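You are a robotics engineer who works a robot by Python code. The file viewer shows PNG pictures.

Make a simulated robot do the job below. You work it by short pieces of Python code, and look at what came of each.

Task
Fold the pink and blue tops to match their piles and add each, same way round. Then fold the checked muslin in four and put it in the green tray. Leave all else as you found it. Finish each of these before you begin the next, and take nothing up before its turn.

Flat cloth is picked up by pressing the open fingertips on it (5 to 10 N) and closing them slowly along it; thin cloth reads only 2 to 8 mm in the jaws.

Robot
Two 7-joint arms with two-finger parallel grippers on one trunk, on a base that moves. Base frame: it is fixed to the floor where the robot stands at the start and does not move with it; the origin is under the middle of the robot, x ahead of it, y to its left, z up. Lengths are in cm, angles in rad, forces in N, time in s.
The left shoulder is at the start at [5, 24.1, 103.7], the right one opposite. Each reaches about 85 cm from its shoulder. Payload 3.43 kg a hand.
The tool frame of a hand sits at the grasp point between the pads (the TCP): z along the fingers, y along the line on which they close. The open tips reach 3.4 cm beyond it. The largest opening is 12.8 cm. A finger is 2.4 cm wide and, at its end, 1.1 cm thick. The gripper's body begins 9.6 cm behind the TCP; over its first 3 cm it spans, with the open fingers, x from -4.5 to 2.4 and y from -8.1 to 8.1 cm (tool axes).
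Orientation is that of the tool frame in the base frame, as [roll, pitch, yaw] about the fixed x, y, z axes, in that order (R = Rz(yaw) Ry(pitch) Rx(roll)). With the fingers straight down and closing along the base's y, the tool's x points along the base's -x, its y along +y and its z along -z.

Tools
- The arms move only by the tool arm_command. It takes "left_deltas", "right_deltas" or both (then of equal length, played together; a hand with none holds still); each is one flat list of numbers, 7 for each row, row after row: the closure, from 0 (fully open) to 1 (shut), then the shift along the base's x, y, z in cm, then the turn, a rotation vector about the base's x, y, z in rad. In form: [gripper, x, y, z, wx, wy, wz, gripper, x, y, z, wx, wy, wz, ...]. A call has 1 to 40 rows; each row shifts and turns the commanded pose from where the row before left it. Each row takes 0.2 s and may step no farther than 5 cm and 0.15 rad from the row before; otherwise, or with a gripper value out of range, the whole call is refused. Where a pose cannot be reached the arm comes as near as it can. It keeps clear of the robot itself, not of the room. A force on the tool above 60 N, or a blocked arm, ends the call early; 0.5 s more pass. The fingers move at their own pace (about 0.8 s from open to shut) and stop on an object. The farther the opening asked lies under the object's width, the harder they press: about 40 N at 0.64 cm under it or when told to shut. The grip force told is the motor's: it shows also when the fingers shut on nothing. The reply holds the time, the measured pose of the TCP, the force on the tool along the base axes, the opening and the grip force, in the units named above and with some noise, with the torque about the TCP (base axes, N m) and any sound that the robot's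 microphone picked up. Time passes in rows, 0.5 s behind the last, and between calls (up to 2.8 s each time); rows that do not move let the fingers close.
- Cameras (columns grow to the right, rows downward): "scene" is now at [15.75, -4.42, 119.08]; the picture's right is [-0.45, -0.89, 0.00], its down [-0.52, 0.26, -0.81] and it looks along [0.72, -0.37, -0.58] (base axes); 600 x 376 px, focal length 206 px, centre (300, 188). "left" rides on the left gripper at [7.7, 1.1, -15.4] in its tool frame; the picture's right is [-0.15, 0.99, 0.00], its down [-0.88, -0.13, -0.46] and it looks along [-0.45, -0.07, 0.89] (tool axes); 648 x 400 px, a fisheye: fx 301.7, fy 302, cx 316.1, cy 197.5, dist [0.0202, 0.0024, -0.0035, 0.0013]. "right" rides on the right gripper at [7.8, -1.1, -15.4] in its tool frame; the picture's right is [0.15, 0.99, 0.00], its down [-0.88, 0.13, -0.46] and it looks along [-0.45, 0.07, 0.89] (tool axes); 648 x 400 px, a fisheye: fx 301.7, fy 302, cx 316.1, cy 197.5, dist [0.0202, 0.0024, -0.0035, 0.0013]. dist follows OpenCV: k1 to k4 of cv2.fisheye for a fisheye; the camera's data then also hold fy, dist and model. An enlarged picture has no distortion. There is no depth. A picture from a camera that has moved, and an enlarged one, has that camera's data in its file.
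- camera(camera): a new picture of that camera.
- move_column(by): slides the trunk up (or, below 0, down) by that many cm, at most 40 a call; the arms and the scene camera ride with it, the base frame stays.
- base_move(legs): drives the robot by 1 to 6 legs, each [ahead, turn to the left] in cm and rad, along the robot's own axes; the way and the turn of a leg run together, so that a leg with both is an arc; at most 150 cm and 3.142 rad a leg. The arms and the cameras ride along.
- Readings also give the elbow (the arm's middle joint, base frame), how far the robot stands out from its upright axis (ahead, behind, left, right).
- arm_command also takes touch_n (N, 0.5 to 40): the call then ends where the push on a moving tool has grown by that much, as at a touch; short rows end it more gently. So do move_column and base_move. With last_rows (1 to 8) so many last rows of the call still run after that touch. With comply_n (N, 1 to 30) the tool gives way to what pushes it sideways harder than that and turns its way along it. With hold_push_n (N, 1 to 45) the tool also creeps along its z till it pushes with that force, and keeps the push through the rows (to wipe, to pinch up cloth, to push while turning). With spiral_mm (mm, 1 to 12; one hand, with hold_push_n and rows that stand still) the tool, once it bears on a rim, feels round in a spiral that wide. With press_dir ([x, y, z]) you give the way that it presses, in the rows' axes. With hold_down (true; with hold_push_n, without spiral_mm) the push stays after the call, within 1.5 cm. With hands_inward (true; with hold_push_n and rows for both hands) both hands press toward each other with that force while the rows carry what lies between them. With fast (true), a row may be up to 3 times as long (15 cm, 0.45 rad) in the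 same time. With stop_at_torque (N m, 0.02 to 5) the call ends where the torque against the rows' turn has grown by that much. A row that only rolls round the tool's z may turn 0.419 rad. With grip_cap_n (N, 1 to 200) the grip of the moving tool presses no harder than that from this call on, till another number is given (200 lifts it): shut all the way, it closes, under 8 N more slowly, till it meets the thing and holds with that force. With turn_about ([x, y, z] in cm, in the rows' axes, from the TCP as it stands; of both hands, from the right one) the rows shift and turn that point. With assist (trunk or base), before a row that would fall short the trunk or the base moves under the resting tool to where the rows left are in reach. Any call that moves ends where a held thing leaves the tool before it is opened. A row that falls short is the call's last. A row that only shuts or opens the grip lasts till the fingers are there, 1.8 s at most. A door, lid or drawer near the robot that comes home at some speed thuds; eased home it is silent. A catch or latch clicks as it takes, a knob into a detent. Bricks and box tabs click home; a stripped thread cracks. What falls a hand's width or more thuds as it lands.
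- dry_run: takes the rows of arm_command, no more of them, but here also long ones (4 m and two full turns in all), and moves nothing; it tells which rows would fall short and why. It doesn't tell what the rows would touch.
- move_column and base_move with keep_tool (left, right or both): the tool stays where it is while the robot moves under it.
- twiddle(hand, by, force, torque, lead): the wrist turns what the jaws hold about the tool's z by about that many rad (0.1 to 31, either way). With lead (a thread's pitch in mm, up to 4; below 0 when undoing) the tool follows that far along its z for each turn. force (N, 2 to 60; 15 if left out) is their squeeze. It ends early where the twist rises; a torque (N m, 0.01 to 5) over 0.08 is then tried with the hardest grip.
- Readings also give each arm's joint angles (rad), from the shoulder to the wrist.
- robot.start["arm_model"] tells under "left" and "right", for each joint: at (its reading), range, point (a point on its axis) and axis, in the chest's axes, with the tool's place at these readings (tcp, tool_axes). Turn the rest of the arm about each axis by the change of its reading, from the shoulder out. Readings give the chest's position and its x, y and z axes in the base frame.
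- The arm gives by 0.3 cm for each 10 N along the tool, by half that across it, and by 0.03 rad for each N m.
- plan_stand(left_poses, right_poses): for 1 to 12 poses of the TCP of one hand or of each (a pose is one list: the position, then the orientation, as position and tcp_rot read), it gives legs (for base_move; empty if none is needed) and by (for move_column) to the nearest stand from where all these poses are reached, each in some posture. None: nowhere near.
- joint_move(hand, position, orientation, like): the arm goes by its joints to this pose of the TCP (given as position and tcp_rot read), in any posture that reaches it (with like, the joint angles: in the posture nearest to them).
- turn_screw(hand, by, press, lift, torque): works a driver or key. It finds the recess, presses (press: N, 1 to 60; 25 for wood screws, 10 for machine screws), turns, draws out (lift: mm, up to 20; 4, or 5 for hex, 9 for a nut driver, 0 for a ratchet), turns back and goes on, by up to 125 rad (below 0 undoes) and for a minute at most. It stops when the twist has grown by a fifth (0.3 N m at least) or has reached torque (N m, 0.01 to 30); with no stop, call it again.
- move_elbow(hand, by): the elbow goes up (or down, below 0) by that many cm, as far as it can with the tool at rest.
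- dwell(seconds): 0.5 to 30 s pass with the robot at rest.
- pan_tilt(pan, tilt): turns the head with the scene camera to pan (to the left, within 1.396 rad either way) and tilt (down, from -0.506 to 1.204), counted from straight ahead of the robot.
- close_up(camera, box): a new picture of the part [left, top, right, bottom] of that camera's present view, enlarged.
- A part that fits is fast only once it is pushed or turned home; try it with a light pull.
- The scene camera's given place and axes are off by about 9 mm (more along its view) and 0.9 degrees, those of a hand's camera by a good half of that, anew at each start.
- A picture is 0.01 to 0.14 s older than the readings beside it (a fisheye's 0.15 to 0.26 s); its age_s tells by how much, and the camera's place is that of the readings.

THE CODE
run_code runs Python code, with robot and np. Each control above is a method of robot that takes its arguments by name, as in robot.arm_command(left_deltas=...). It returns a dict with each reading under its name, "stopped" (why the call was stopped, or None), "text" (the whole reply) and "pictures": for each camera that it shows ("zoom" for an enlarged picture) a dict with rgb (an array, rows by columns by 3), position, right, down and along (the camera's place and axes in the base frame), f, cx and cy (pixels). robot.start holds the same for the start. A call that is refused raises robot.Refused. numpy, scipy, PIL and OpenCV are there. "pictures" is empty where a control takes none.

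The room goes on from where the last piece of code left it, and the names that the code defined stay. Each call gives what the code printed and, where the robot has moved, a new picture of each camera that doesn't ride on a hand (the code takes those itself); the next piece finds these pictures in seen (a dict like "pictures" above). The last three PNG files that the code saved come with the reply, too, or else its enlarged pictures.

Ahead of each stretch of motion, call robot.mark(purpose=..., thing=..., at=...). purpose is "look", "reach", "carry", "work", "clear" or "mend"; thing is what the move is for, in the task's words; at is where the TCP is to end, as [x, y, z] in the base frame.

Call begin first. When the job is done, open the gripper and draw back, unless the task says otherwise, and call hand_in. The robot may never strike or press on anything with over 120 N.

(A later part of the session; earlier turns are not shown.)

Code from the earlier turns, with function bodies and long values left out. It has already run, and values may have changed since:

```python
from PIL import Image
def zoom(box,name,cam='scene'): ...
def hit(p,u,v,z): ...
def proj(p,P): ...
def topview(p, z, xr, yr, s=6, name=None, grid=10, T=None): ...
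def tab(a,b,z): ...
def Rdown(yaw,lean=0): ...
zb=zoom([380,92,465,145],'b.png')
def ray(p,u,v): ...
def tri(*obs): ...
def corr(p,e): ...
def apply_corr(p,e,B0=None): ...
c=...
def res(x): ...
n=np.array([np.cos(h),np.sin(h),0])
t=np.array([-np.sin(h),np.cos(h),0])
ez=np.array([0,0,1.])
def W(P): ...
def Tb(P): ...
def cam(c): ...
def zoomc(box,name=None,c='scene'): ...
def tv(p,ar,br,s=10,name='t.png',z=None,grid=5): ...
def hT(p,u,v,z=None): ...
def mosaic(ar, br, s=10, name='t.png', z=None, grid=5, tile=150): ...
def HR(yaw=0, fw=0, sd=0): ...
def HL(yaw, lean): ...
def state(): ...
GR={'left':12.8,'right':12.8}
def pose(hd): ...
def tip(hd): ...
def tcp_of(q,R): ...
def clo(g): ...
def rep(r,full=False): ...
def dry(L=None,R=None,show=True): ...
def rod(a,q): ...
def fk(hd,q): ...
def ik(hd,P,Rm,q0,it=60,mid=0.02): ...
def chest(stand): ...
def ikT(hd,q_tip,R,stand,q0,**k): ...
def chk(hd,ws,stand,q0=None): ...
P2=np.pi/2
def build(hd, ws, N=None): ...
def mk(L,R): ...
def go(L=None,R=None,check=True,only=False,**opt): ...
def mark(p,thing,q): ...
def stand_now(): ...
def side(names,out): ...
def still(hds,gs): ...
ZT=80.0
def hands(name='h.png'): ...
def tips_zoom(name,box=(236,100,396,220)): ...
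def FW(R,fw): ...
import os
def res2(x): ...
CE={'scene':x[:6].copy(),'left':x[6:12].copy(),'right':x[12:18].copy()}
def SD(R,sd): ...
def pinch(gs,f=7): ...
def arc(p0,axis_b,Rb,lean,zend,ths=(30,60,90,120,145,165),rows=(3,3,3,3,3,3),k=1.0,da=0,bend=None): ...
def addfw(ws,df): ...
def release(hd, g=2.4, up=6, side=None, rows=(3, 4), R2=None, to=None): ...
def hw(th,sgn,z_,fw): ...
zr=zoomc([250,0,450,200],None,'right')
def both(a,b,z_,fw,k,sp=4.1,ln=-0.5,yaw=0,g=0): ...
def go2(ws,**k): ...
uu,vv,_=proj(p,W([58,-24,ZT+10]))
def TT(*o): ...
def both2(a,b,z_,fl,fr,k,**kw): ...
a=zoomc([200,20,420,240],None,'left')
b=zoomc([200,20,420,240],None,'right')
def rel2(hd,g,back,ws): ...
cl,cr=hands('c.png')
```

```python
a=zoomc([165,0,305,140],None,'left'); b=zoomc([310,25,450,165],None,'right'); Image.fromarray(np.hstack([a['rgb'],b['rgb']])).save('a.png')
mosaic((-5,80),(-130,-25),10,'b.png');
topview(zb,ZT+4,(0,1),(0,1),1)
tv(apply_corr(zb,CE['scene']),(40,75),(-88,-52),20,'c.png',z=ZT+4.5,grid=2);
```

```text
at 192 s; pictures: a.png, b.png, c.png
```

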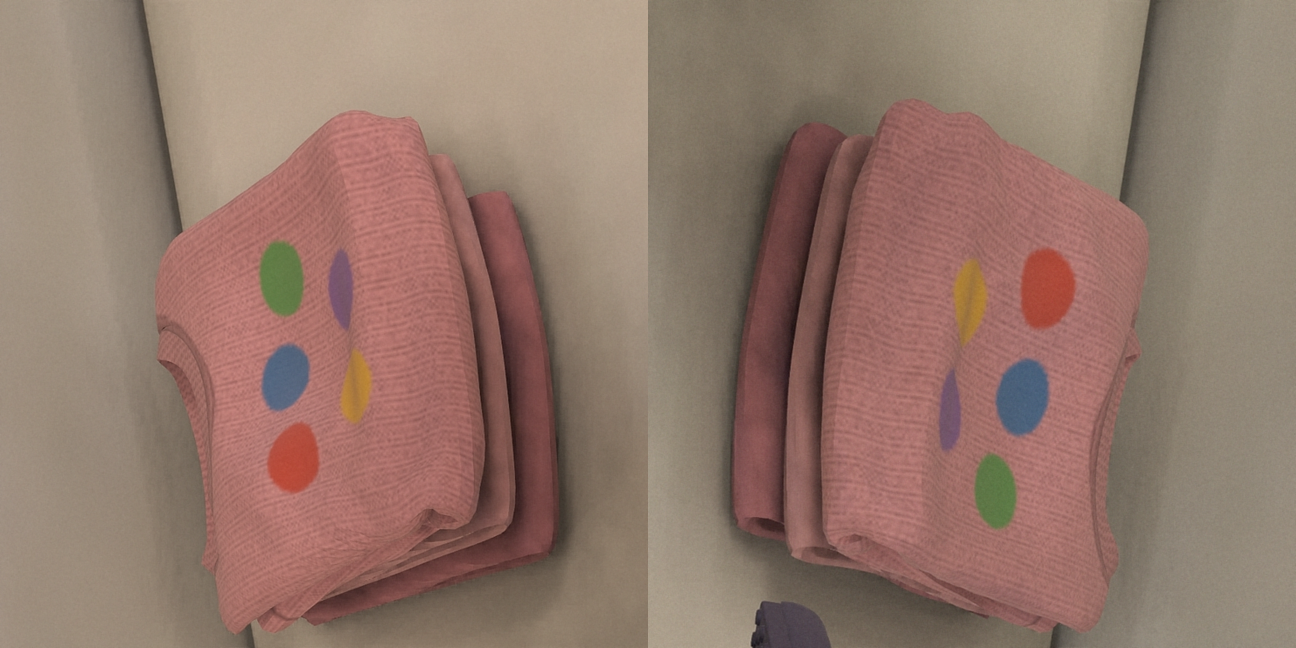

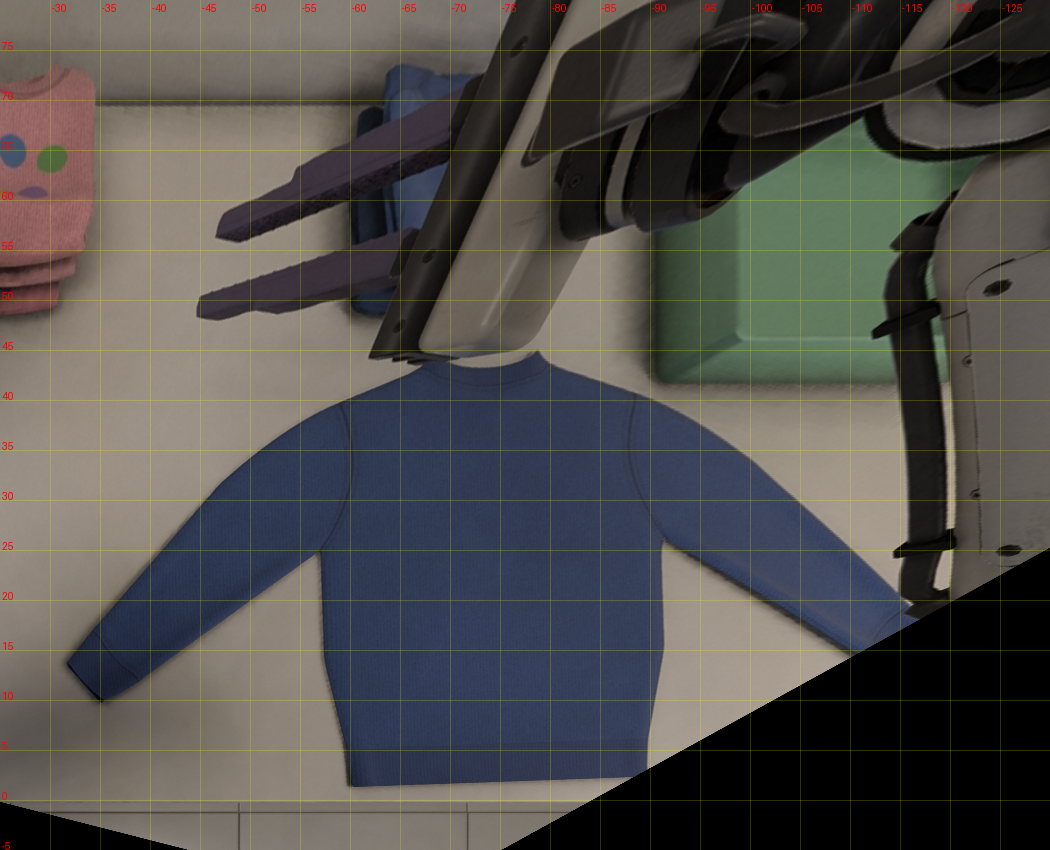

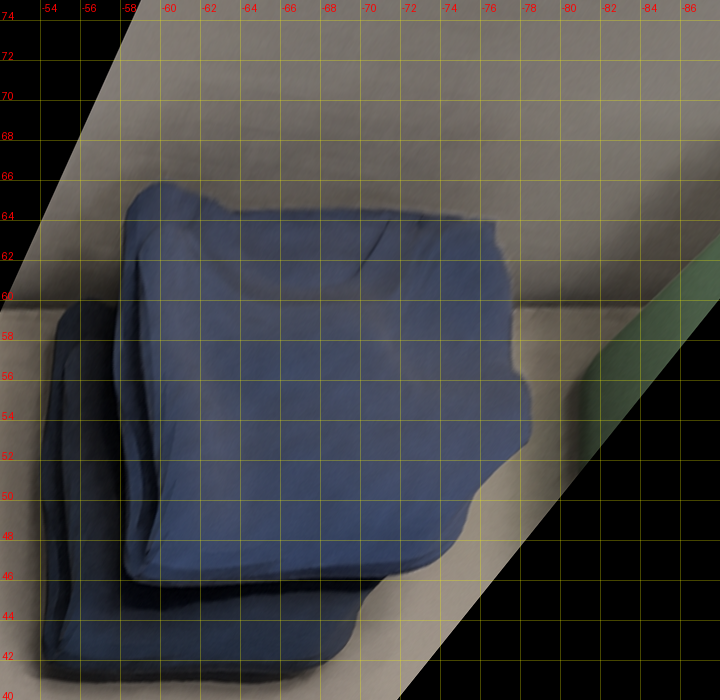

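```python
def sim_legs(legs,s=None):
    a,b,y=(stand_now() if s is None else s)[:3]
    for L,d in legs:
        if abs(d)<1e-6: a+=L*np.cos(y); b+=L*np.sin(y)
        else: R=L/d; a+=R*(np.sin(y+d)-np.sin(y)); b-=R*(np.cos(y+d)-np.cos(y)); y+=d
        print(round(a,1),round(b,1),round(y,3))
legs=[[-15,-0.3],[0,-1.12],[63.5,0],[11,1.571]]
sim_legs(legs)
mark('reach','blue top',(28,-65,16))
rep(robot.base_move(legs=legs)); print(stand_now())
mosaic((-5,80),(-130,-20),9,'b.png');
```

```text
-31.3 -4.5 -0.451
-31.3 -4.5 -1.571
-31.3 -68.0 -1.571
-24.3 -75.0 -0.0
t=203.2 stop=None
 l tip [ 26.9 -67.7  15.9] gap 2.51 grip 0 F [-0.7, -0.4, -0.6]
 r tip [ 30.5 -95.4  16. ] gap 2.51 grip 0 F [-1.6, -0.8, -2.0]
(np.float64(-25.48946097793959), np.float64(-75.40655527906108), -0.017000000000000015, np.float64(115.79))
at 203 s; pictures: scene, b.png
```

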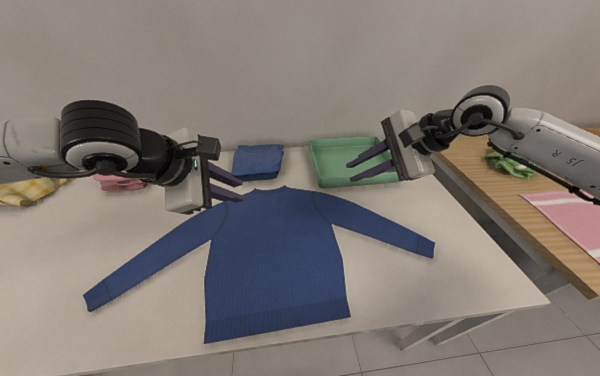

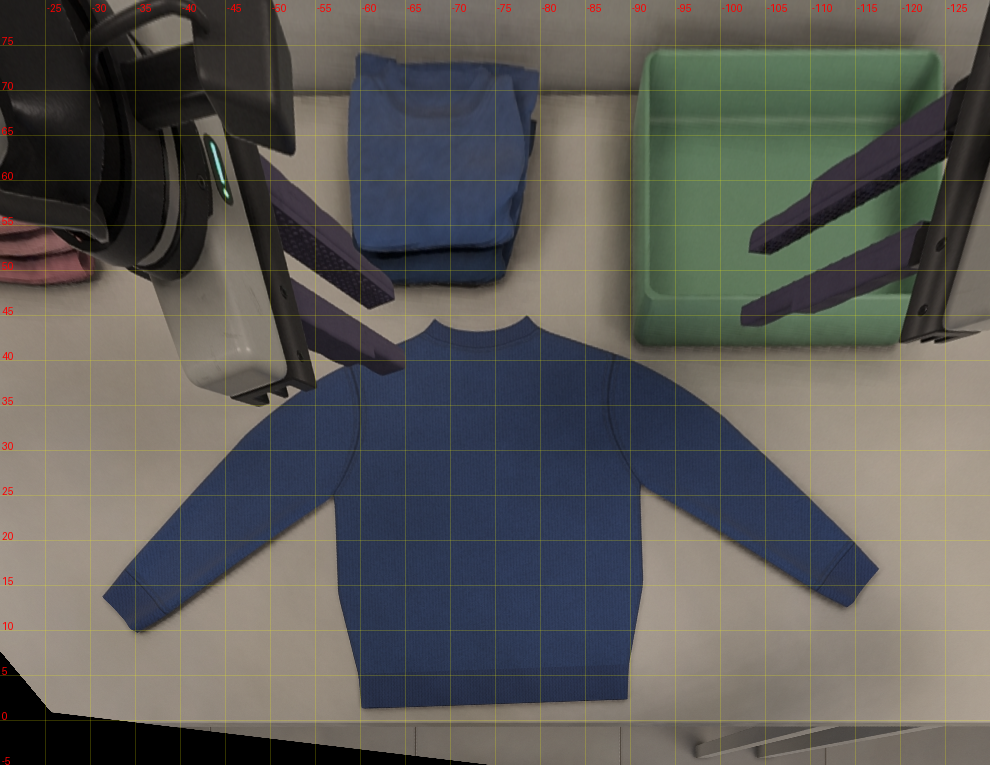

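```python
zb2=zoomc([222,136,296,184],'a.png')
im=np.array(Image.open('a.png')).astype(float); Image.fromarray(np.clip((im/255)**0.7*255*1.2,0,255).astype(np.uint8)).save('a.png')
tv(zb2,(42,74),(-84,-54),20,'b.png',z=ZT+4.8,grid=2)
cl,cr=hands('c.png')
```

```text
at 203 s; pictures: a.png, b.png, c.png
```

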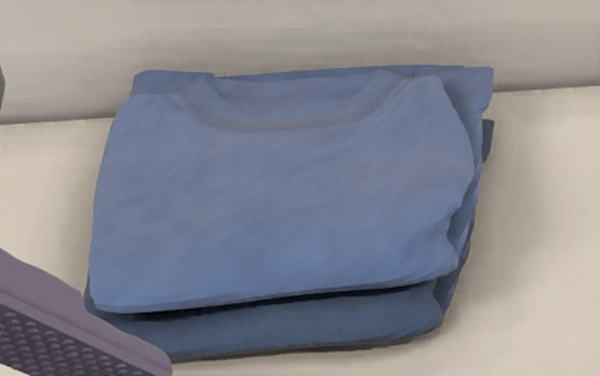

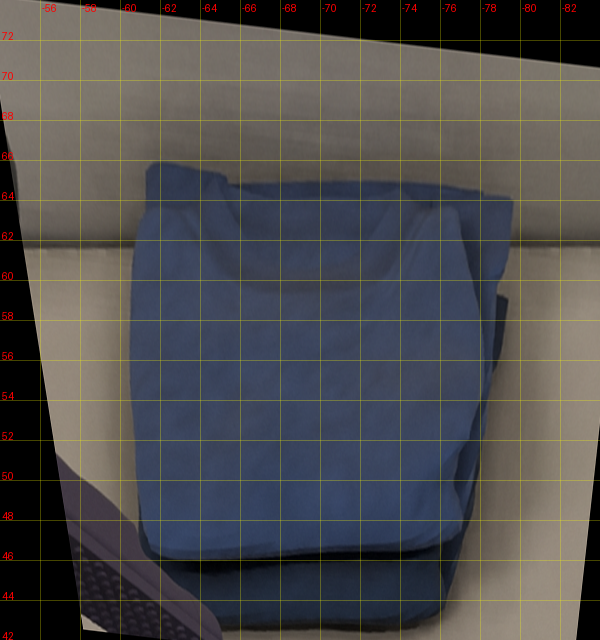

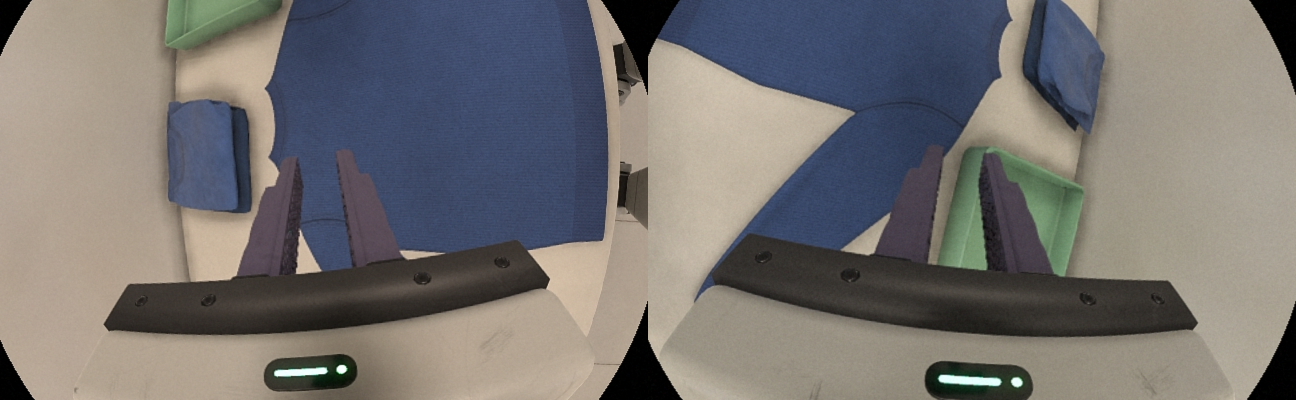

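```python
mark('reach','blue top',(12.7,-34.2,5))
RLc=HL(0.77,0); RRc=HL(-0.69,0)
go(L=[((20,-48,13),HL(1.1,-0.1),2.4,6),((12.7,-34.2,4.5),RLc,2.4,7)],R=[((23,-107,13),HL(-1.05,-0.1),2.4,6),((15.4,-114.9,4.5),RRc,2.4,7)])
cl,cr=hands('c.png')
tv(cl,(4,24),(-46,-26),28,'l.png',z=ZT+0.3,grid=2); tv(cr,(6,26),(-124,-104),28,'r.png',z=ZT+0.3,grid=2); side(['l.png','r.png'],'b.png'); os.remove('l.png'); os.remove('r.png')
```

```text
t=206.4 stop=None
 l tip [ 12.7 -34.2   4.5] gap 2.51 grip 0 F [-0.4, -1.3, -0.2]
 r tip [  15.4 -114.9    4.5] gap 2.51 grip 0 F [0.5, -0.6, 1.1] 
  left joints allow a turn about the tool's z of: [1.047, -4.712] right joints allow a turn about the tool's z of: [4.887, -1.047]
at 206 s; pictures: scene, c.png, b.png
```

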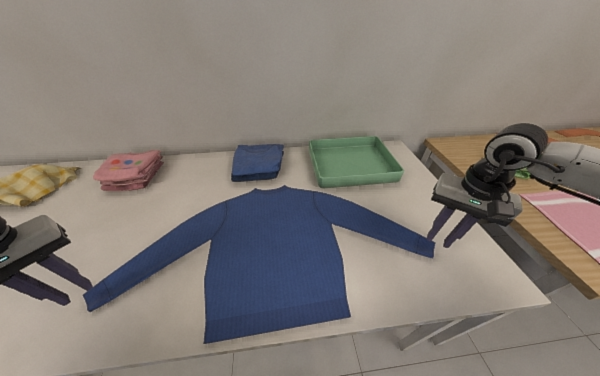

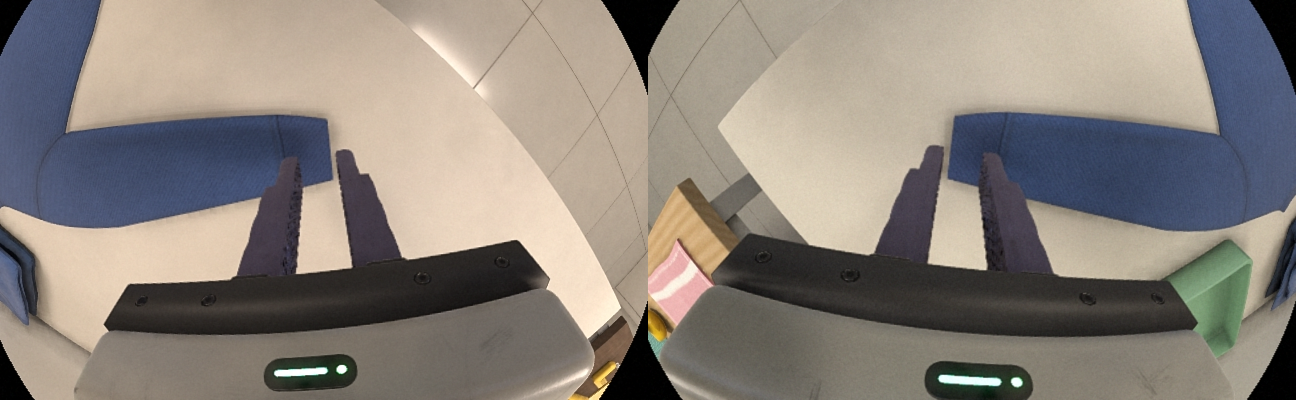

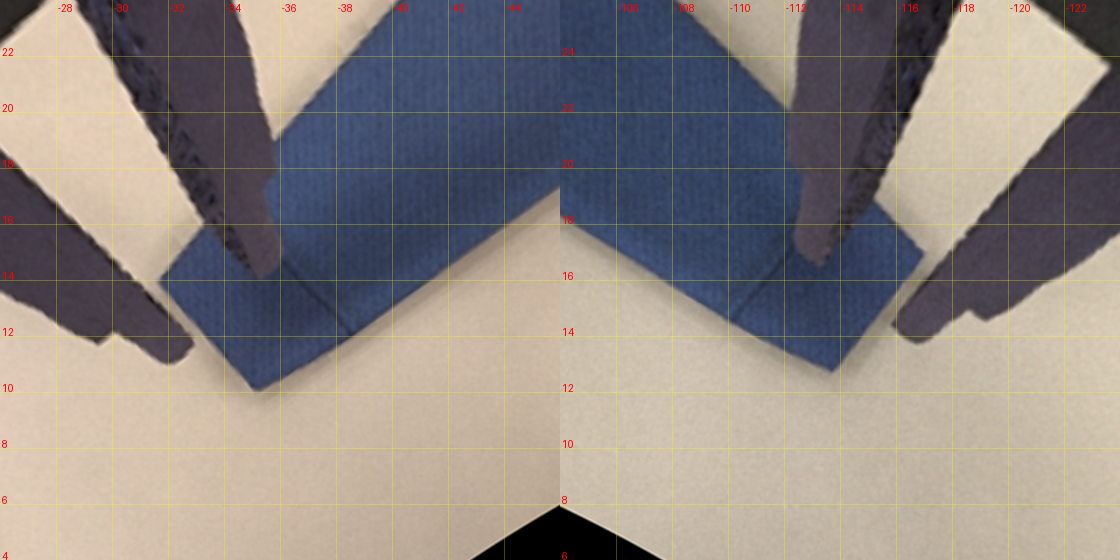

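```python
def pinch(gs,f=7):
    kw={hd+'_deltas':[float(v) for g in [g0]*3+[g0/2,0] for v in [clo(g),0,0,0,0,0,0]] for hd,g0 in gs.items()}
    r=robot.arm_command(**kw,hold_push_n=f,press_dir=[0,0,-1])
    for hd in gs: GR[hd]=0
    rep(r)
    if r['stopped'] and 'left the tool' in r['stopped'] and max(r[hd+'_finger_gap'] for hd in gs)>0.6:
        r=rep(robot.arm_command(**still(list(gs),[0]),hold_push_n=f,press_dir=[0,0,-1]))
    return r
mark('reach','blue top',(12.8,-34.35,0))
go(L=[((12.8,-34.35,0.6),RLc,2.5,4)],R=[((15.55,-114.4,0.6),RRc,2.5,4)])
mark('work','blue top',(12.8,-34.35,0))
pinch({'left':2.5,'right':2.5})
tips_zoom('b.png',(216,70,416,240)); mosaic((-5,50),(-125,-25),10,'a.png');
```

```text
t=208.4 stop=None
 l tip [ 12.8 -34.3   0.6] gap 2.51 grip 0 F [-0.1, -0.6, 0.0]
 r tip [  15.6 -114.4    0.6] gap 2.74 grip 0 F [-0.1, -1.4, 1.1] 
  left joints allow a turn about the tool's z of: [1.047, -4.712] right joints allow a turn about the tool's z of: [4.887, -1.047]
t=215.0 stop=None
 l tip [ 12.9 -34.4   0.2] gap 0.30 grip 6 F [-1.4, -0.4, 7.0]
 r tip [  15.6 -114.4    0.3] gap 0.07 grip 40 F [-0.4, -0.3, 7.0] 
  left joints allow a turn about the tool's z of: [1.047, -4.712] right joints allow a turn about the tool's z of: [4.887, -1.047]
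at 215 s; pictures: scene, b.png, a.png
```

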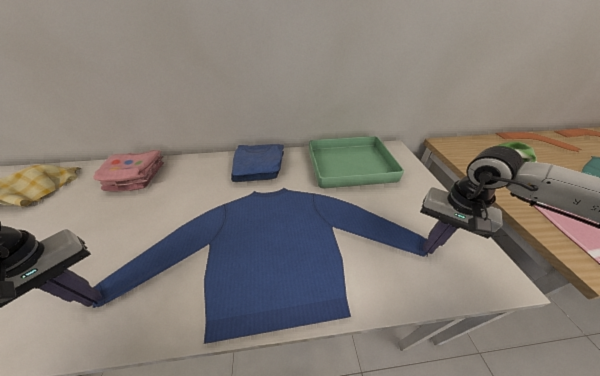

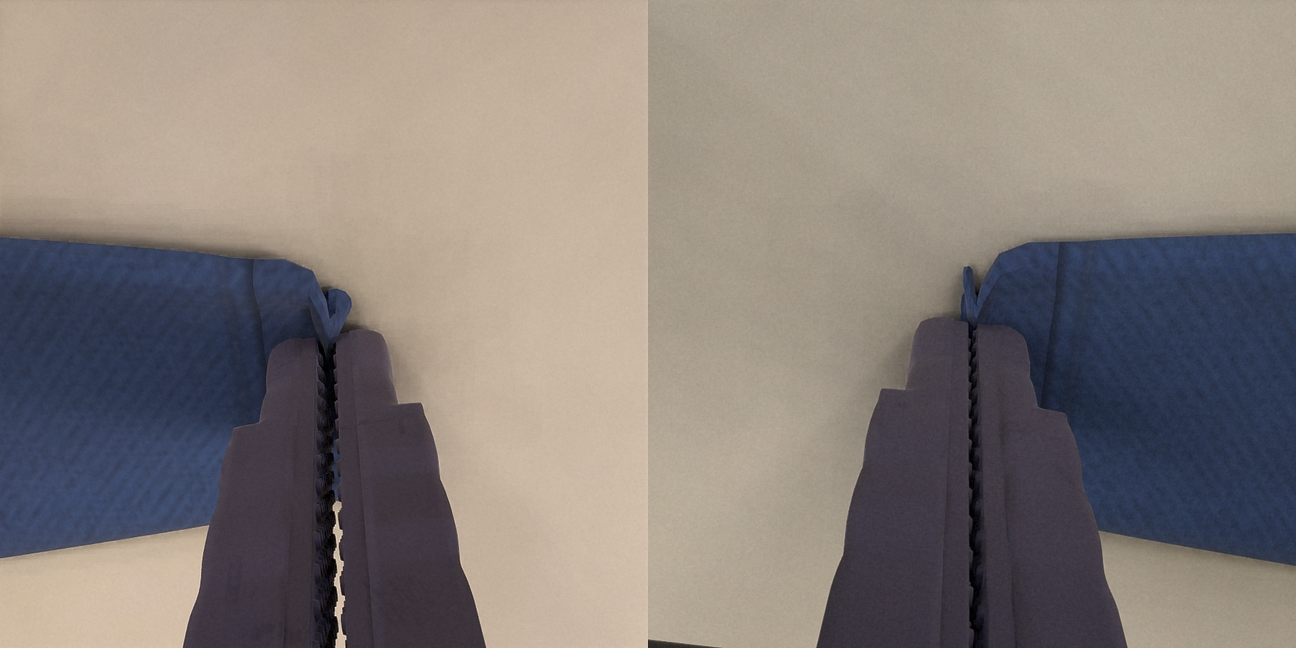

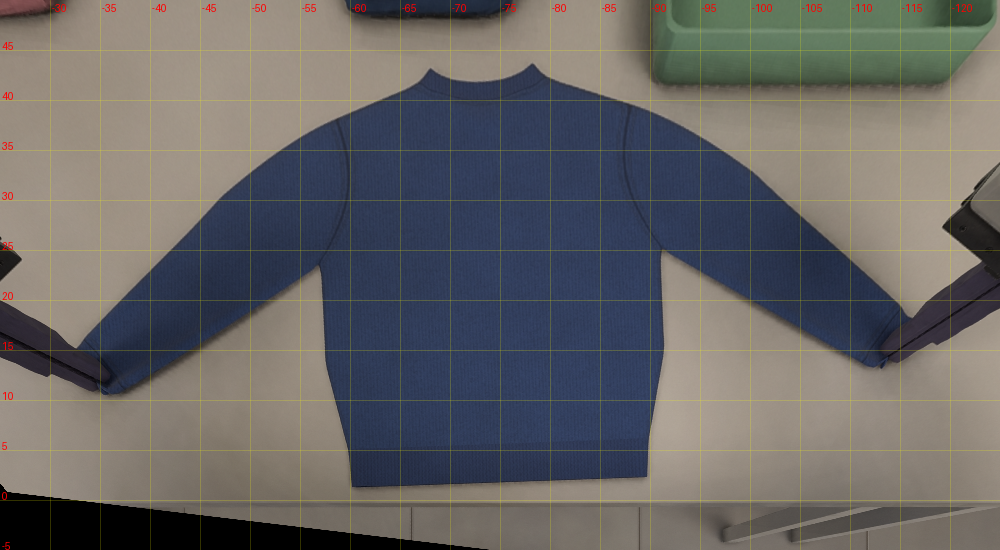

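```python
def turn(p0,yaw0,cp,cang,lean,zend,k=0.85,ths=(30,60,90,120,145,170),rows=(4,4,4,4,4,4),fw0=0,fw1=0,z0=0.5,l0=50):
    cu=np.array([np.cos(cang),np.sin(cang)]); cn=np.array([-cu[1],cu[0]]); rel=np.array(p0[:2])-cp
    al,d=rel@cu,rel@cn; ws=[]; ry=yaw0-cang; base=np.round(ry/np.pi)*np.pi; ry-=base
    for th,m in zip(ths,rows):
        f=th/ths[-1]; tr=np.radians(th); q=cp+al*cu+d*np.cos(tr)*cn
        z_=z0+k*abs(d)*np.sin(tr)+(zend-z0-k*abs(d)*np.sin(np.radians(ths[-1])))*f**2
        yaw=cang+base+ry*(1-2*f); l=lean*np.clip((th-l0)/(ths[-1]-l0),0,1)
        yv=np.array([-np.sin(yaw),np.cos(yaw)]); yv=yv*np.sign(yv@cn)*np.sign(d)   # toward the crease at the end
        ws.append(((q[0],q[1],z_),FW(HR(yaw,l*yv[0],l*yv[1]),fw0+(fw1-fw0)*f),0,m))
    return ws
Lw=turn(tip('left'),0.77,np.array([23.6,-57.0]),-0.075,0.35,2.0)
Rw=turn(tip('right'),-0.69,np.array([25.2,-91.0]),0.165,0.35,2.6)
print([np.round(w[0],1) for w in Lw],[np.round(w[0],1) for w in Rw])
mark('work','blue top',Lw[-1][0])
go(L=Lw)
cl,cr=hands('c.png'); mosaic((-5,50),(-125,-25),10,'a.png');
```

```text
[array([ 12.6, -37.3,   9.7]), array([ 12. , -45.2,  16.3]), array([ 11.2, -56.1,  18.5]), array([ 10.4, -66.9,  15.7]), array([  9.9, -73.8,   9.9]), array([  9.6, -77.4,   2. ])] [array([  15.1, -111.6,    9.6]), array([  13.8, -103.8,   16.2]), array([ 12.1, -93.2,  18.5]), array([ 10.3, -82.6,  15.8]), array([  9.2, -75.8,  10.2]), array([  8.6, -72.3,   2.6])]
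t=220.3 stop=None
 l tip [  9.6 -77.4   1.7] gap 0.26 grip 5 F [-0.5, -1.5, 0.0]
 r tip [  15.6 -114.4    0.3] gap 0.07 grip 40 F [-0.6, -1.2, 6.9] 
  left joints allow a turn about the tool's z of: [0.873, -5.236]
at 220 s; pictures: scene, c.png, a.png
```

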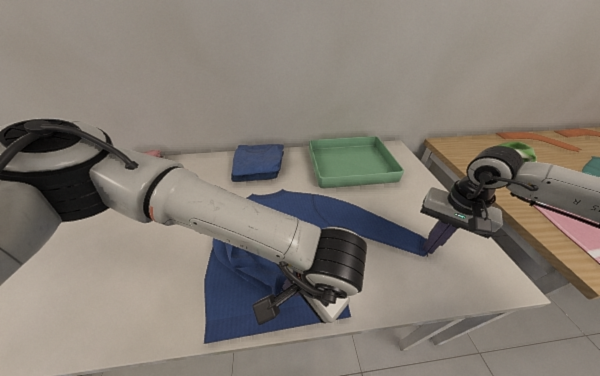

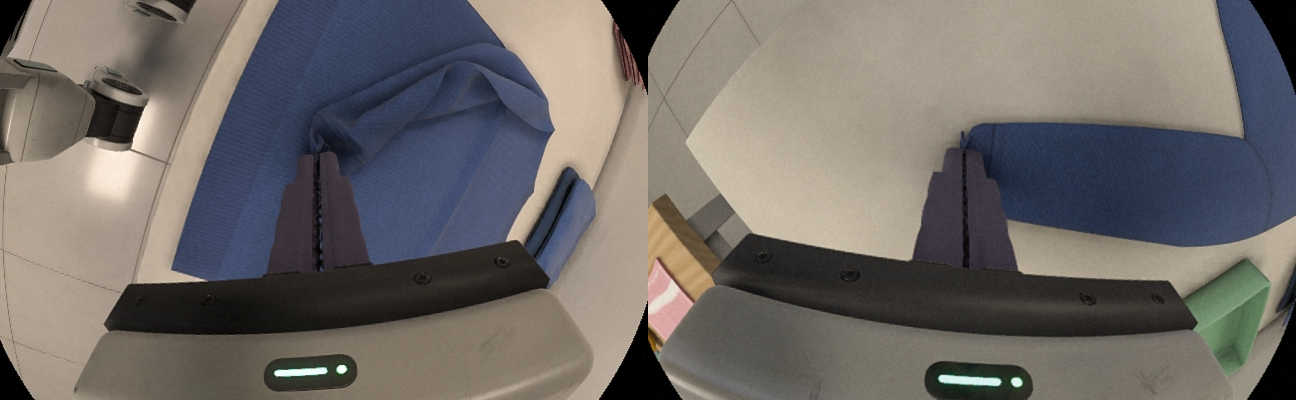

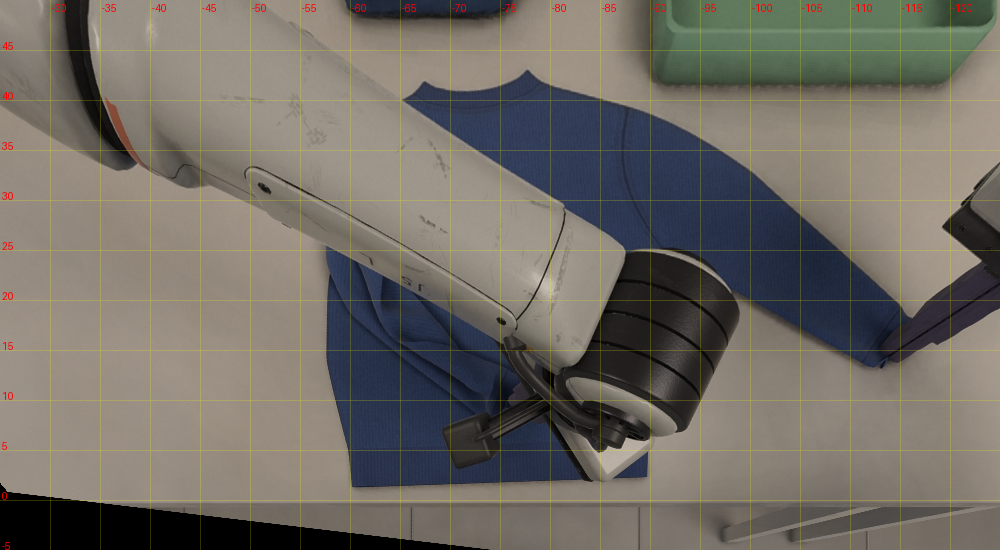

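```python
def bright(f,g=0.65,k=1.15):
    im=np.array(Image.open(f).convert('RGB')).astype(float); Image.fromarray(np.clip((im/255)**g*255*k,0,255).astype(np.uint8)).save(f)
zl=zoomc([290,0,580,290],'a.png','left'); bright('a.png')
tv(zl,(4,46),(-84,-50),20,'b.png',z=ZT+1,grid=2); bright('b.png')
zoomc([190,215,330,305],'c.png'); bright('c.png')
```

```text
at 220 s; pictures: a.png, b.png, c.png
```

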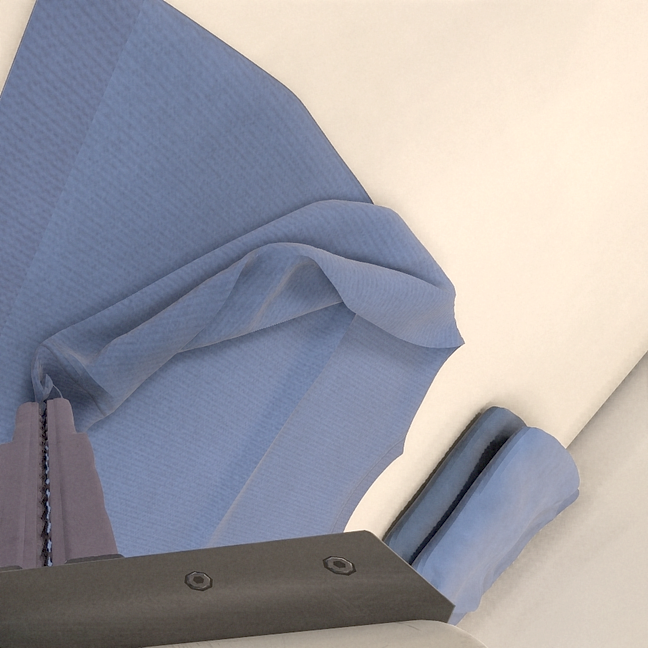

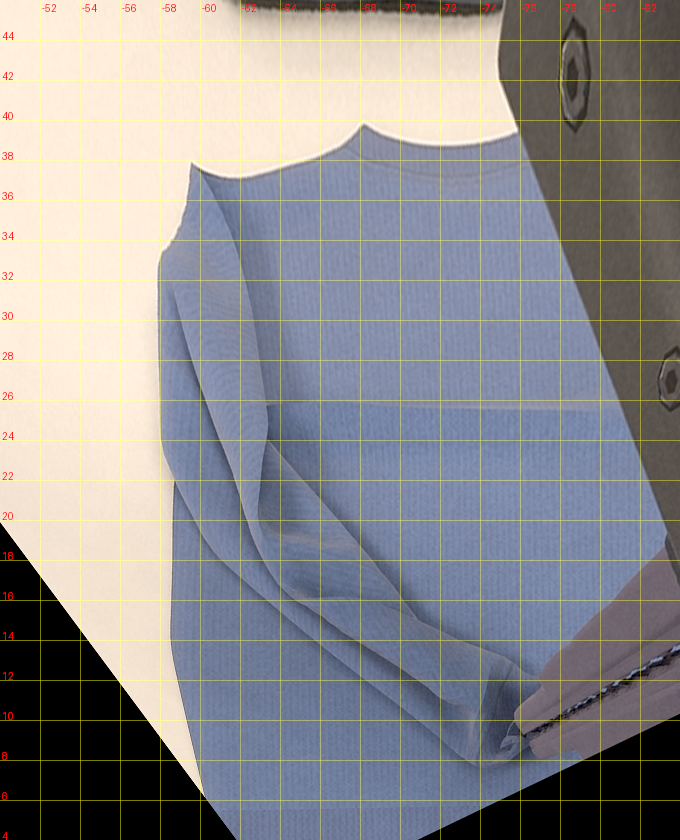

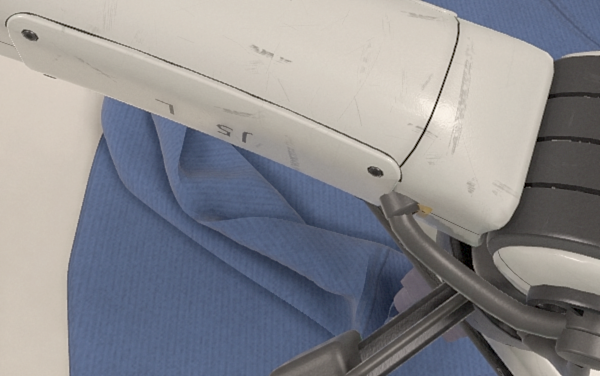

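```python
mark('mend','blue top',(9.5,-77.6,2))
def pol(r,ang,z_,sg=1,c=(23.6,-57.0)):
    # ang: 0 = straight across, >0 toward the collar
    return (c[0]+r*np.sin(ang),c[1]-sg*r*np.cos(ang),z_)
def Rs(ang,l,sg=1):
    yaw=sg*(ang-0.3); yv=np.array([-np.sin(yaw),np.cos(yaw)])*sg
    return HR(yaw,l*yv[0],l*yv[1])
ws=[(pol(20,-0.5,13),Rs(-0.5,0.15),0,4),(pol(17,0.1,17),Rs(0.1,0.05),0,5),(pol(22,0.35,9),Rs(0.3,0.15),0,4),(pol(24.3,0.2,3),Rs(0.2,0.25),0,3),(pol(24.8,-0.2,2.2),Rs(-0.2,0.3),0,5),(pol(25,-0.6,2.0),Rs(-0.6,0.35),0,5)]
go(L=ws)
zl=zoomc([290,0,580,290],'a.png','left'); bright('a.png')
tv(zl,(4,46),(-84,-50),20,'b.png',z=ZT+1,grid=2); bright('b.png')
```

```text
DRY: left hand would fall short: row 14, 15, 16 (row 14: the arm would meet the robot's body; short by 0.5 cm and 0.0 rad; another posture of the arm reaches the last pose; with assist the robot looks for a place from which the rows are in reach)
Traceback (most recent call last):
  File "code69", line 10, in <module>
    go(L=ws)
    ~~^^^^^^
  File "code16", line 28, in go
    raise RuntimeError('falls short')
RuntimeError: falls short
at 220 s; pictures: scene
```

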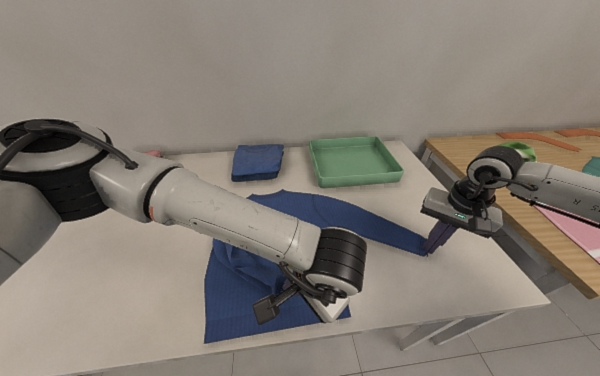

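```python
ws=[(pol(20,-0.5,13),Rs(-0.5,0.15),0,4),(pol(17,0.1,17),Rs(0.1,0.0),0,5),(pol(22,0.35,9),Rs(0.3,0.0),0,4),(pol(24.3,0.2,3),Rs(0.2,0.05),0,3),(pol(24.8,-0.2,2.2),Rs(-0.2,0.15),0,5),(pol(25,-0.6,2.0),Rs(-0.6,0.35),0,5)]
go(L=ws)
zl=zoomc([290,0,580,290],'a.png','left'); bright('a.png')
tv(zl,(4,46),(-84,-50),20,'b.png',z=ZT+1,grid=2); bright('b.png')
```

```text
t=225.9 stop=None
 l tip [  9.6 -77.7   2. ] gap 0.23 grip 4 F [-0.4, -0.9, 1.1]
 r tip [  15.6 -114.4    0.3] gap 0.07 grip 40 F [-0.5, -0.8, 7.4] 
  left joints allow a turn about the tool's z of: [0.873, -5.236]
at 226 s; pictures: scene, a.png, b.png
```

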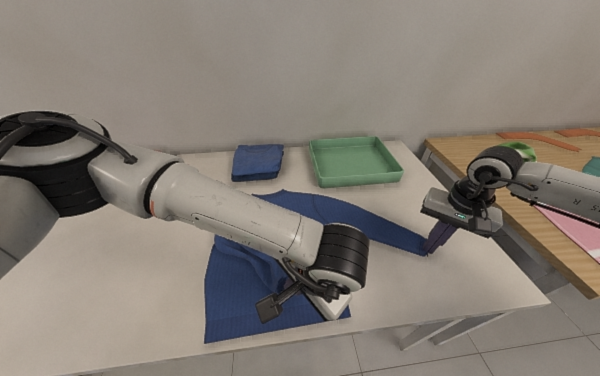

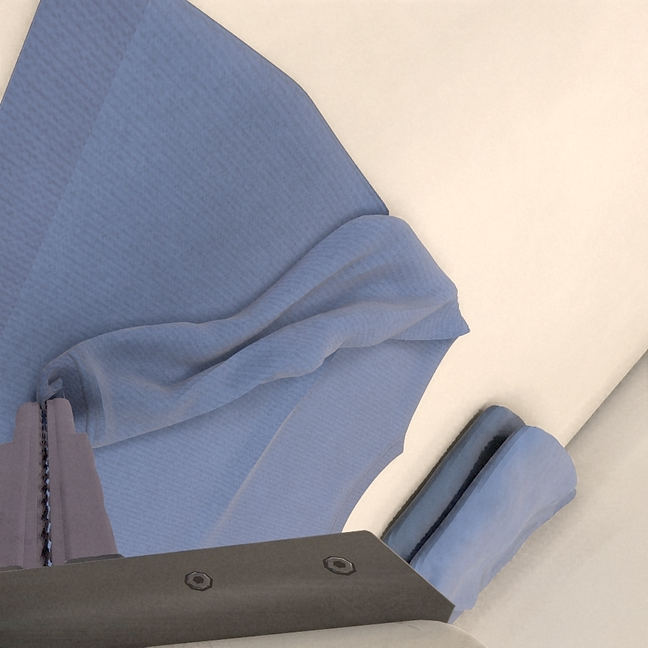

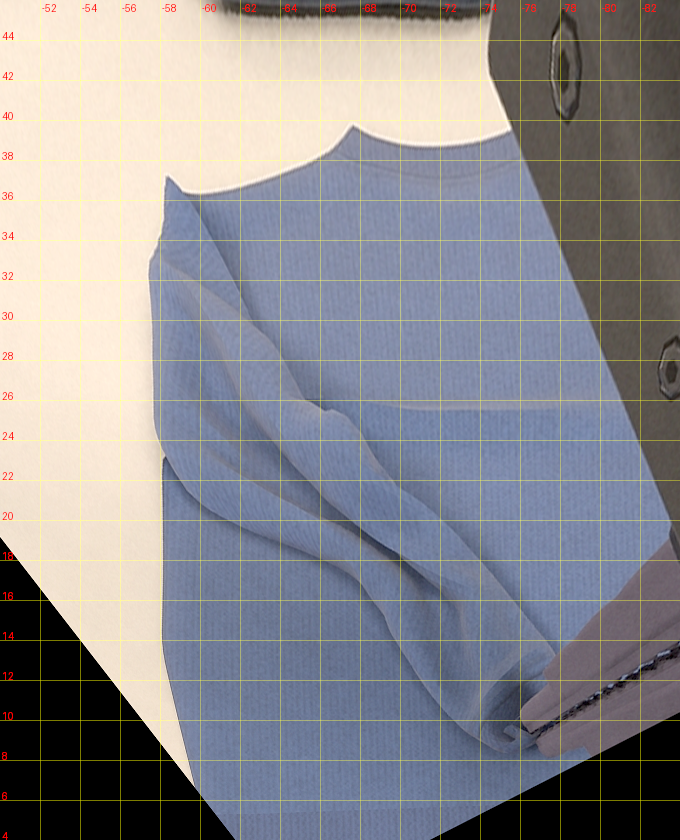

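```python
mark('clear','blue top',(20,-56,10))
go(L=release('left',up=5)+[((22,-54,11),HL(0,0),2.4,8)])
Rw=turn(tip('right'),-0.69,np.array([25.2,-91.0]),0.0,0.25,3.0,k=0.55)
c=(25.2,-91.0)
print([np.round(w[0],1) for w in Rw])
Rw+=[(pol(25.2,-0.68,2.7,-1,c),HR(0.95,0.25,-0.18),0,4)]
mark('work','blue top',Rw[-1][0])
go(R=Rw)
zr=zoomc([60,0,350,290],'a.png','right'); bright('a.png')
tv(zr,(4,46),(-98,-56),20,'b.png',z=ZT+1,grid=2); bright('b.png')
```

```text
Traceback (most recent call last):
  File "code71", line 3, in <module>
    go(L=release('left',up=5)+[((22,-54,11),HL(0,0),2.4,8)])
    ~~^^^^^^^^^^^^^^^^^^^^^^^^^^^^^^^^^^^^^^^^^^^^^^^^^^^^^^
  File "code16", line 22, in go
    kw,g=mk(L,R)
         ~~^^^^^
  File "code16", line 18, in mk
    if ms>4.95 or mr>0.149: raise ValueError('%s step %.2f %.3f'%(hd,ms,mr))
                            ^^^^^^^^^^^^^^^^^^^^^^^^^^^^^^^^^^^^^^^^^^^^^^^^
ValueError: left step 5.70 0.120
at 226 s; pictures: none, as the robot has not moved
```

```python
mark('clear','blue top',(20,-56,10))
go(L=release('left',up=5)+[((22,-54,11),HL(0,0),2.4,11)])
Rw=turn(tip('right'),-0.69,np.array([25.2,-91.0]),0.0,0.25,3.0,k=0.55)
c=(25.2,-91.0)
print([np.round(w[0],1) for w in Rw])
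Rw+=[(pol(25.2,-0.68,2.7,-1,c),HR(0.95,0.25,-0.18),0,4)]
mark('work','blue top',Rw[-1][0])
go(R=Rw)
zr=zoomc([60,0,350,290],'a.png','right'); bright('a.png')
tv(zr,(4,46),(-98,-56),20,'b.png',z=ZT+1,grid=2); bright('b.png')
```

```text
t=230.5 stop=None
 l tip [ 22.  -54.1  11. ] gap 2.41 grip 0 F [-0.4, -1.0, 0.1]
 r tip [  15.6 -114.4    0.3] gap 0.07 grip 40 F [-0.8, -0.5, 7.4] 
  left joints allow a turn about the tool's z of: [0.698, -5.236]
[array([  15.6, -111.3,    6.9]), array([  15.6, -102.7,   11.7]), array([ 15.6, -91. ,  13.4]), array([ 15.6, -79.3,  11.8]), array([ 15.6, -71.8,   8.1]), array([ 15.6, -68. ,   3. ])]
t=236.6 stop=None
 l tip [ 22.  -54.1  11. ] gap 2.41 grip 0 F [-0.6, -1.8, 0.5]
 r tip [  9.3 -71.4   2.5] gap 0.03 grip 40 F [1.5, -1.5, -0.7] 
  right joints allow a turn about the tool's z of: [5.236, -0.698]
at 237 s; pictures: scene, a.png, b.png
```

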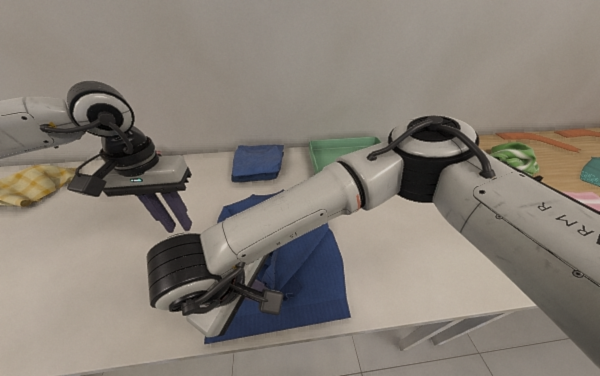

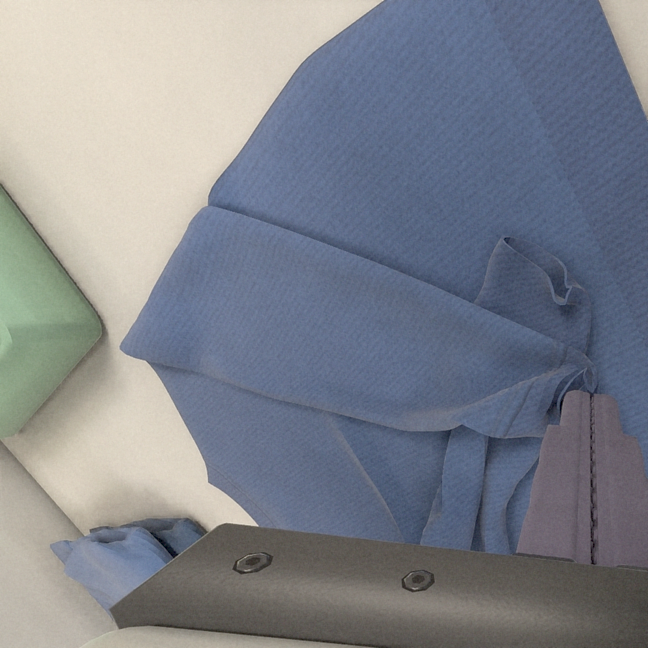

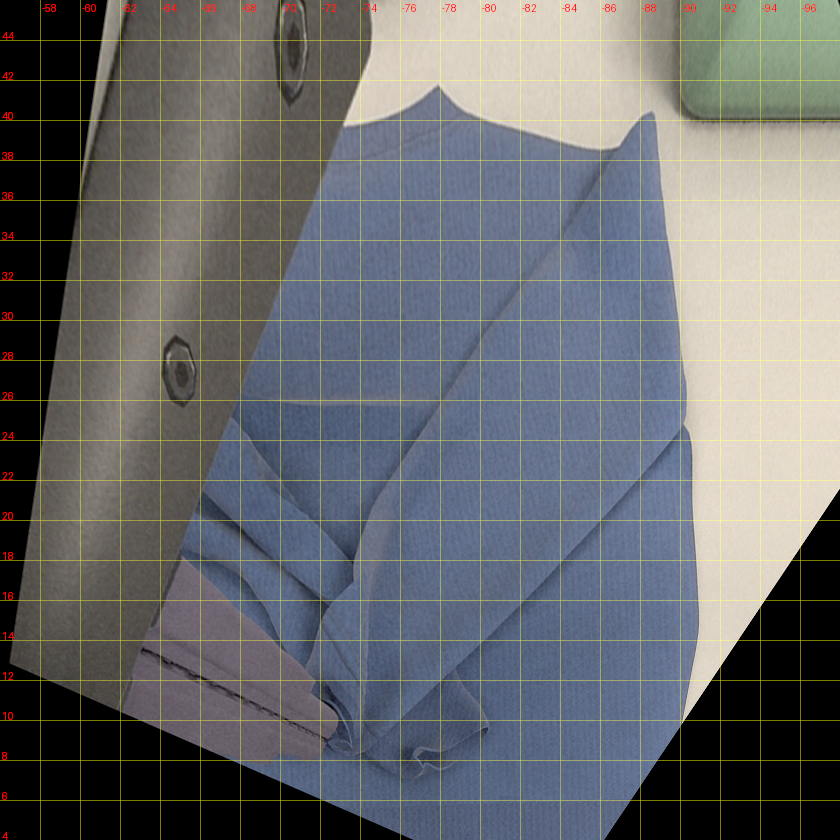

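```python
mark('clear','blue top',(12,-84,11))
go(R=release('right',up=5)+[((13,-88,11),HL(0,0),2.4,9)])
cl,cr=hands('c.png'); bright('c.png',0.75,1.0); mosaic((-3,50),(-100,-48),16,'a.png',z=ZT+0.4); bright('a.png')
tv(cl,(0,46),(-94,-54),15,'l.png',z=ZT+0.5,grid=2); tv(cr,(0,46),(-94,-54),15,'r.png',z=ZT+0.5,grid=2); side(['l.png','r.png'],'b.png'); os.remove('l.png'); os.remove('r.png'); bright('b.png')
```

```text
t=240.3 stop=None
 l tip [ 22.  -54.1  11. ] gap 2.41 grip 0 F [-0.8, -1.3, 0.4]
 r tip [ 12.9 -87.9  11. ] gap 2.38 grip 0 F [0.1, -0.5, -0.5] 
  right joints allow a turn about the tool's z of: [4.712, -1.222]
at 240 s; pictures: scene, c.png, a.png, b.png
```

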